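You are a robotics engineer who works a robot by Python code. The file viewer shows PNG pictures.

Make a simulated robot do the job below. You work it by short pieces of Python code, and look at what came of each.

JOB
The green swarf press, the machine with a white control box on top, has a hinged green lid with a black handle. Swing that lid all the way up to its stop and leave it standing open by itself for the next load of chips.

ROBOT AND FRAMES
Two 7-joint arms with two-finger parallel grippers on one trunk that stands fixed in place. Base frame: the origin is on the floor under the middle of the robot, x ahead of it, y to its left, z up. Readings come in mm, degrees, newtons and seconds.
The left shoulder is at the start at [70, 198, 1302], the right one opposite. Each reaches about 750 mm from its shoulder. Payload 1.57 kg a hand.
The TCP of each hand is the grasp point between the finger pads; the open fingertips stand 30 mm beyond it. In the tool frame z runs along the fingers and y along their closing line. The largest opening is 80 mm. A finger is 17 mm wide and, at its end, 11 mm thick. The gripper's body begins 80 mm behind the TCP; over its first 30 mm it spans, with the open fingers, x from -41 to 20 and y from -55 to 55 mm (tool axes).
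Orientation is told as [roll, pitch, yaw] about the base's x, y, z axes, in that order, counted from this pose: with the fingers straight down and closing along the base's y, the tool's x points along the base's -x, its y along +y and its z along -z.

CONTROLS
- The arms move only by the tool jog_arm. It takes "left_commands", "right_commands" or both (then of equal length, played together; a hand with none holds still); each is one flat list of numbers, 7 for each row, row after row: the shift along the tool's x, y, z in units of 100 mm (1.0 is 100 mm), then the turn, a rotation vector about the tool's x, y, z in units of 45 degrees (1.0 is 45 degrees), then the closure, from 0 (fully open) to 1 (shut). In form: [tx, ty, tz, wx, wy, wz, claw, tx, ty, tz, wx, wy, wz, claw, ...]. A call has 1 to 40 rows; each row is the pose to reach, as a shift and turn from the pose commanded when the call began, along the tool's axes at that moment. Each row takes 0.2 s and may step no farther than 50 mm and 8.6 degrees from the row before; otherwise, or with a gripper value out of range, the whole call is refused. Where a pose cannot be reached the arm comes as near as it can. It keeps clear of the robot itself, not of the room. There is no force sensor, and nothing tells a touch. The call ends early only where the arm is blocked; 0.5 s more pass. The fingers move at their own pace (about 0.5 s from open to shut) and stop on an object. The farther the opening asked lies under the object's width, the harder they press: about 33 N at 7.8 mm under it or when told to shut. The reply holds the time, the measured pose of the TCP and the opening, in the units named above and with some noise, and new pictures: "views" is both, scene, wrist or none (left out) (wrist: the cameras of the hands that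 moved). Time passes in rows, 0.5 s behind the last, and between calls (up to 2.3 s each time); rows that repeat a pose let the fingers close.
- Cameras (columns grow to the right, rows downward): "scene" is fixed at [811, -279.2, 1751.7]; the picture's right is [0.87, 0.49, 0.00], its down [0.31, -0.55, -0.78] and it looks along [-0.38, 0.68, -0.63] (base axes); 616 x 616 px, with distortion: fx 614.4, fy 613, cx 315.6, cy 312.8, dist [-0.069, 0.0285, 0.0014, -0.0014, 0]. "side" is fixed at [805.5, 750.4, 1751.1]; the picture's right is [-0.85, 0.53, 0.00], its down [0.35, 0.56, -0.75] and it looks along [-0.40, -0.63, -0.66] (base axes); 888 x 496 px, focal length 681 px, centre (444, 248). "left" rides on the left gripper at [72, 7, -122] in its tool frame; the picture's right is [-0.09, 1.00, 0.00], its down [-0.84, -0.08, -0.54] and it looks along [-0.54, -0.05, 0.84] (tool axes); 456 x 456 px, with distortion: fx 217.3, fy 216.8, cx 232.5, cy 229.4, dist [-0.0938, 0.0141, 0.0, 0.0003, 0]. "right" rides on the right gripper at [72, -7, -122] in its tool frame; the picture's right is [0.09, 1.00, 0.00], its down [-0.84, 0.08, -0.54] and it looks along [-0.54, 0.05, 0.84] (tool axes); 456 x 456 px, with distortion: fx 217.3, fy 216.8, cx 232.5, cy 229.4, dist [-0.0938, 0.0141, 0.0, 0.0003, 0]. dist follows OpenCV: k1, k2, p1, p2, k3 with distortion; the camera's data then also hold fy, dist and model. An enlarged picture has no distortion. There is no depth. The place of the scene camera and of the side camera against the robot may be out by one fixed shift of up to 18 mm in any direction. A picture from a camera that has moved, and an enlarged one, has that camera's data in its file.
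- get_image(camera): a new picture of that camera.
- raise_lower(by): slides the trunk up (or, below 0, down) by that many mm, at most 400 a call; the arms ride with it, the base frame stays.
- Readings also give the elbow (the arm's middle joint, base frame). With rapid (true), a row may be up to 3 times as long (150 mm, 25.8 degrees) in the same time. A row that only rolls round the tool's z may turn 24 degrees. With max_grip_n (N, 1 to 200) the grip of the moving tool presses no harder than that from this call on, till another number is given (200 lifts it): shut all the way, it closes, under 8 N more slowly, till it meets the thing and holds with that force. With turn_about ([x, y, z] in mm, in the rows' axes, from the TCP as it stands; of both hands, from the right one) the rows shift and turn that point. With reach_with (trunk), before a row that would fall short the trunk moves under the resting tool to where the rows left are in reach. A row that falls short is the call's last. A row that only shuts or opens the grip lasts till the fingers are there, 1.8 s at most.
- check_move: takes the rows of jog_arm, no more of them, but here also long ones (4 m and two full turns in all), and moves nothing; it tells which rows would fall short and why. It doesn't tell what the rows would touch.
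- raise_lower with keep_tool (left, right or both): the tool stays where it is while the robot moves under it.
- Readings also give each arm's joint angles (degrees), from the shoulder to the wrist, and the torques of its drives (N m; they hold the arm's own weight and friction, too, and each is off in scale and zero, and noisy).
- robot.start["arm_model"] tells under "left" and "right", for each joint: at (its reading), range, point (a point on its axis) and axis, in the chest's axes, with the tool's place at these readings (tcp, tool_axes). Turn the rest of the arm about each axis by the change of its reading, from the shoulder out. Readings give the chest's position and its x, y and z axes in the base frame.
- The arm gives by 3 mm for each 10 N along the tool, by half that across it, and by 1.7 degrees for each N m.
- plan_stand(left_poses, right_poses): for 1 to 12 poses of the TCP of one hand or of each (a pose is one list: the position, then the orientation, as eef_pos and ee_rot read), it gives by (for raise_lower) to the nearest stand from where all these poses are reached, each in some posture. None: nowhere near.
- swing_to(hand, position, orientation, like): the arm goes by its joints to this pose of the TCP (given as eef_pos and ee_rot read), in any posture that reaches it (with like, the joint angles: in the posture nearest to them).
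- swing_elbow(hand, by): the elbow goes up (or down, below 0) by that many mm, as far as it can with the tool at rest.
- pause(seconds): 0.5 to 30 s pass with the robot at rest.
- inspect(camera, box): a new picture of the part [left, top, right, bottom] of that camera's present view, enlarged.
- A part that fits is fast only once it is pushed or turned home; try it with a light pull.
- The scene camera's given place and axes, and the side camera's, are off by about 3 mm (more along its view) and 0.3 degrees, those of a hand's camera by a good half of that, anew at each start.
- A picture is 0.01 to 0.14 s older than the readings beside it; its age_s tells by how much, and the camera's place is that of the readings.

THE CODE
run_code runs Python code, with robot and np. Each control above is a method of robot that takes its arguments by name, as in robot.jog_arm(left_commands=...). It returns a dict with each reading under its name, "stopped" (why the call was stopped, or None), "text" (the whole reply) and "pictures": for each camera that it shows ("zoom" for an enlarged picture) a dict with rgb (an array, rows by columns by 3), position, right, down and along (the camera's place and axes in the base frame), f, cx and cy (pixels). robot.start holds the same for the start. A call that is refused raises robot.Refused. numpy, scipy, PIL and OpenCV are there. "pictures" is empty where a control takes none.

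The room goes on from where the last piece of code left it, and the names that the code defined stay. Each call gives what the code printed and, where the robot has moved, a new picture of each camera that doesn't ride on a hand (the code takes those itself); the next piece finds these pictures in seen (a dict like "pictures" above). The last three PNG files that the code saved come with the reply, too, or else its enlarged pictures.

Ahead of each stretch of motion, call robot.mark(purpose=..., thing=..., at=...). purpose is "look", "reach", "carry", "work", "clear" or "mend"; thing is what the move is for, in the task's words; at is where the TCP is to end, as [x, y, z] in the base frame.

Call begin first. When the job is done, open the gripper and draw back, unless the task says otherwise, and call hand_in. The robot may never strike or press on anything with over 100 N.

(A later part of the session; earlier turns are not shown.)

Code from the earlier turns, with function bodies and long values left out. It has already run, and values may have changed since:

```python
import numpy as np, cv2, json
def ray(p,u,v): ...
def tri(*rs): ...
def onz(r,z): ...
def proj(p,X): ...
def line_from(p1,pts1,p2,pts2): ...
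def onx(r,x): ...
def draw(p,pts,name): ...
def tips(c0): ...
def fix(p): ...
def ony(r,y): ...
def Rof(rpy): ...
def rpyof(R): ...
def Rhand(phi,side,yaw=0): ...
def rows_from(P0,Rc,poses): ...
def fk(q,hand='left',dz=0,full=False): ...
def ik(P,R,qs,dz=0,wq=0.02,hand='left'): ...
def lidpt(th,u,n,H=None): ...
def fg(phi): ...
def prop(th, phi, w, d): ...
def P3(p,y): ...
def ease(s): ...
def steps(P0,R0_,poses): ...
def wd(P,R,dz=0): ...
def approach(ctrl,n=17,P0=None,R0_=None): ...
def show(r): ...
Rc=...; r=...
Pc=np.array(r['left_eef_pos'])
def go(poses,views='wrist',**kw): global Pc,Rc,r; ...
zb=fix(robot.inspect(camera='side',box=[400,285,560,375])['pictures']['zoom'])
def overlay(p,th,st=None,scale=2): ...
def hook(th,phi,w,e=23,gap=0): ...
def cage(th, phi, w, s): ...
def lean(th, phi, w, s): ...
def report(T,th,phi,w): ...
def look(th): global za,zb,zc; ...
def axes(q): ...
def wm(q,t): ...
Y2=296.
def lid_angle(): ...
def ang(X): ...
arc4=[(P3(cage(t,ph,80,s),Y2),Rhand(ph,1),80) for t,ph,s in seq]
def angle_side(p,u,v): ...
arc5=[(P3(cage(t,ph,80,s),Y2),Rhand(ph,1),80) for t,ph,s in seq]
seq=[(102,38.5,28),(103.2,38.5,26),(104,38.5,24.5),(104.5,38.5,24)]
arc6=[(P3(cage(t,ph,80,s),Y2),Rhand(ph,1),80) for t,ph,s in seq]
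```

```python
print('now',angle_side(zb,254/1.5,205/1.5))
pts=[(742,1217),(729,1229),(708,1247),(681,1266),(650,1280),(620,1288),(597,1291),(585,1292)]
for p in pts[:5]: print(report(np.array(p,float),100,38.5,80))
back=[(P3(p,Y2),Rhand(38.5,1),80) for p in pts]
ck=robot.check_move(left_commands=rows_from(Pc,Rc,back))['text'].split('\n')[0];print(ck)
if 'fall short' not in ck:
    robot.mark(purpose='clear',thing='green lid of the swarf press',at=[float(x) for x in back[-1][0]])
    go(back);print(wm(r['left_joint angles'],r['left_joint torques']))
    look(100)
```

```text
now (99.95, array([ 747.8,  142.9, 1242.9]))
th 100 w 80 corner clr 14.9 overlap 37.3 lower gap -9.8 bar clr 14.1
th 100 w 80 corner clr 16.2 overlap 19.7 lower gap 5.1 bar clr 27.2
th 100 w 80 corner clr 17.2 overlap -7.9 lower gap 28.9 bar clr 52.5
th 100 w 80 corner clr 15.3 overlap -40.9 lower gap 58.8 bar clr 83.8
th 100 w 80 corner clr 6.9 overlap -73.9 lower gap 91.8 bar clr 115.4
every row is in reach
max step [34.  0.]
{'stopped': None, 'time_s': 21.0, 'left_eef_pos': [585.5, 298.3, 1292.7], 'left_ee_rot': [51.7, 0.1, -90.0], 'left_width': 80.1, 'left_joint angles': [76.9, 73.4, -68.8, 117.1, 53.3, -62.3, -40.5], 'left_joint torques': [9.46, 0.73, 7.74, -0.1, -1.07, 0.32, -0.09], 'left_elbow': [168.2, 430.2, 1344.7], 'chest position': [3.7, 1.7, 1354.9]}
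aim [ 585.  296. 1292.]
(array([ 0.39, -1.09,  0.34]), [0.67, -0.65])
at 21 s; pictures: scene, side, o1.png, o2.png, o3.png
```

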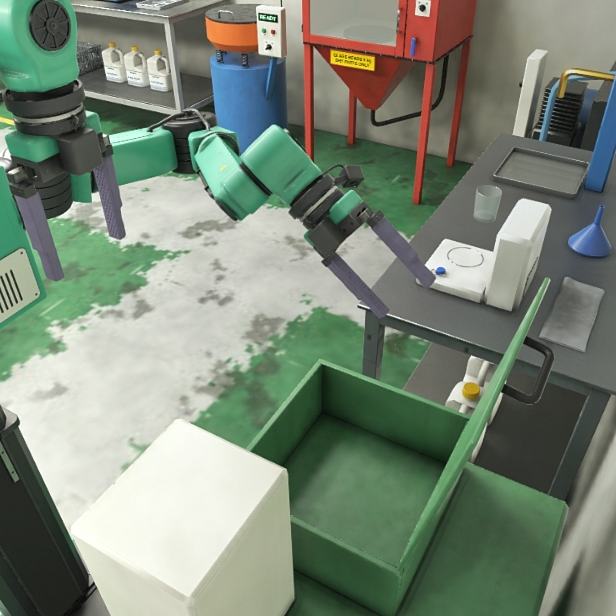

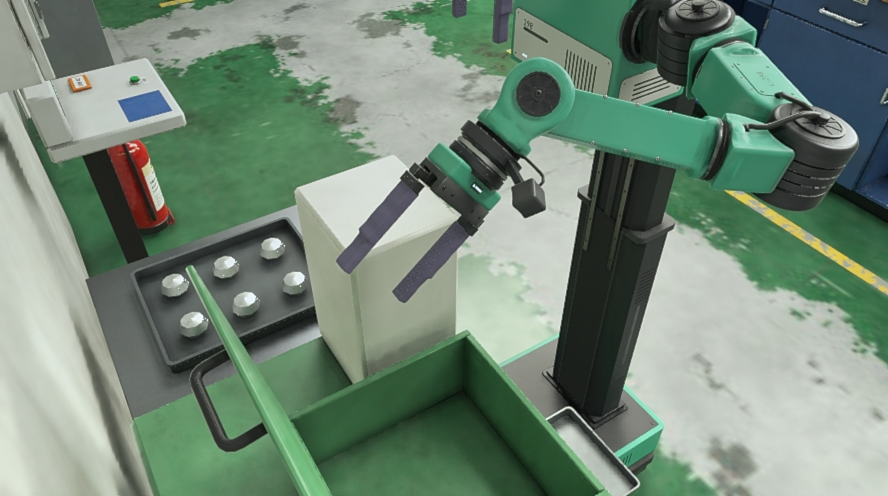

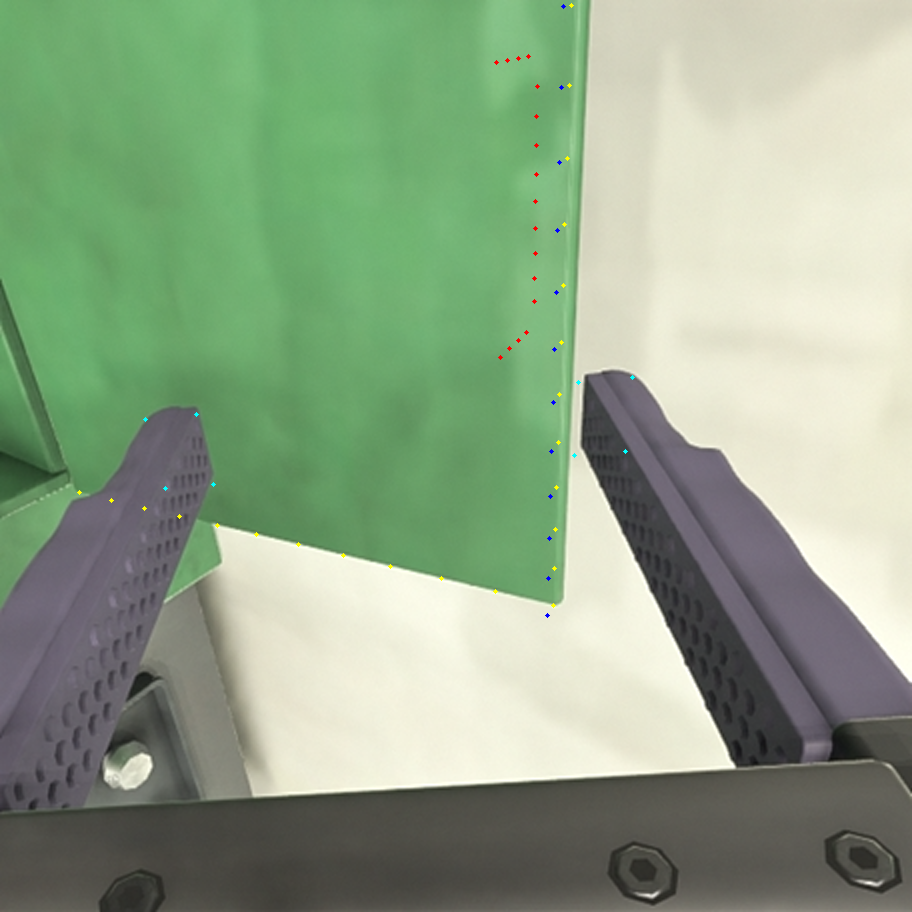

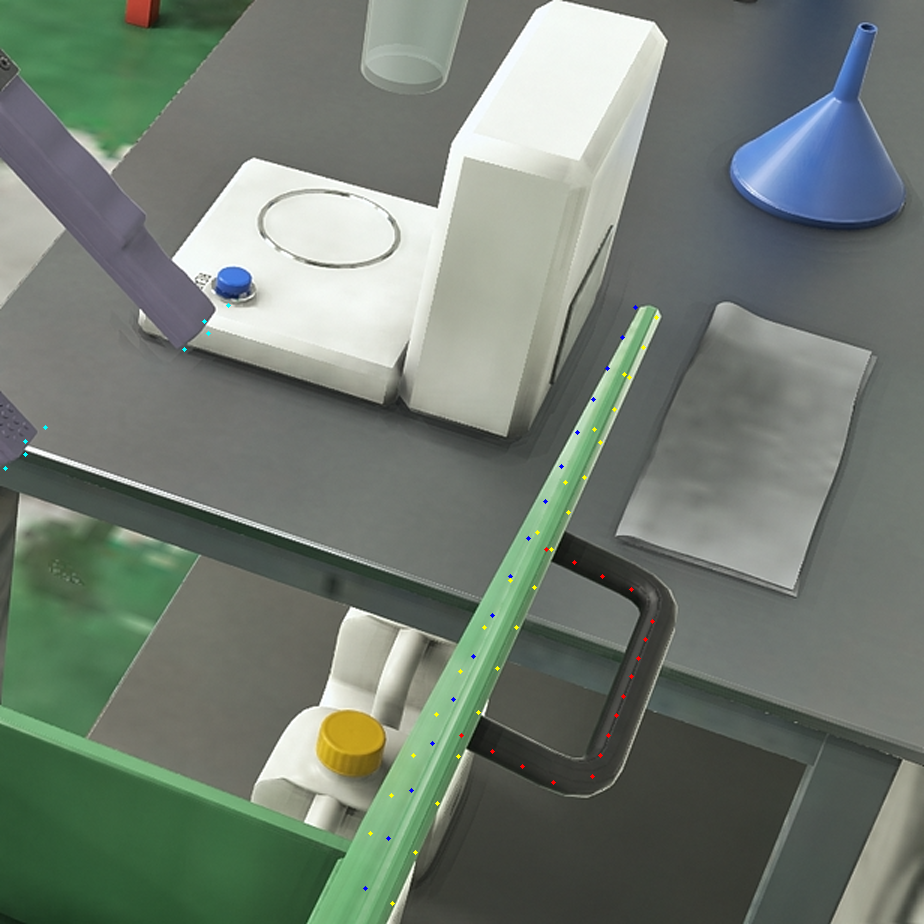

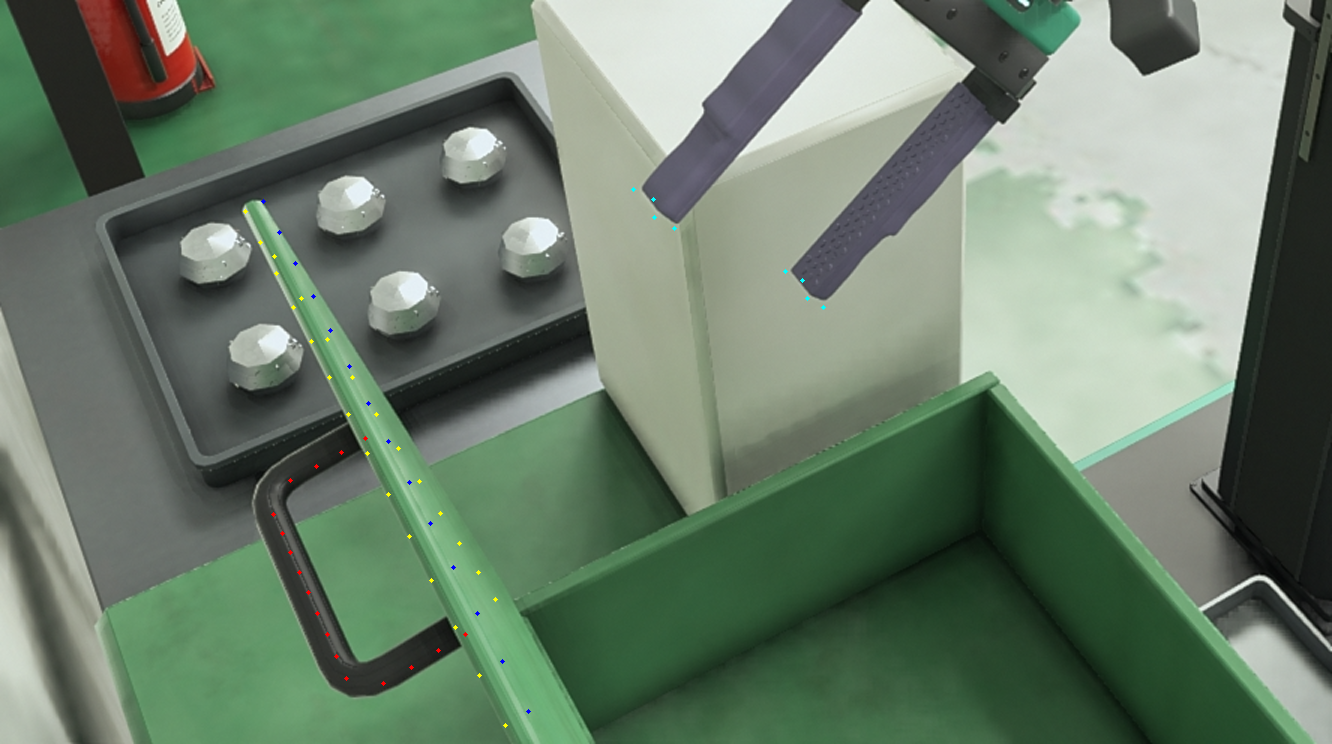

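Request:
hand_in()

```text
Handed in.
```

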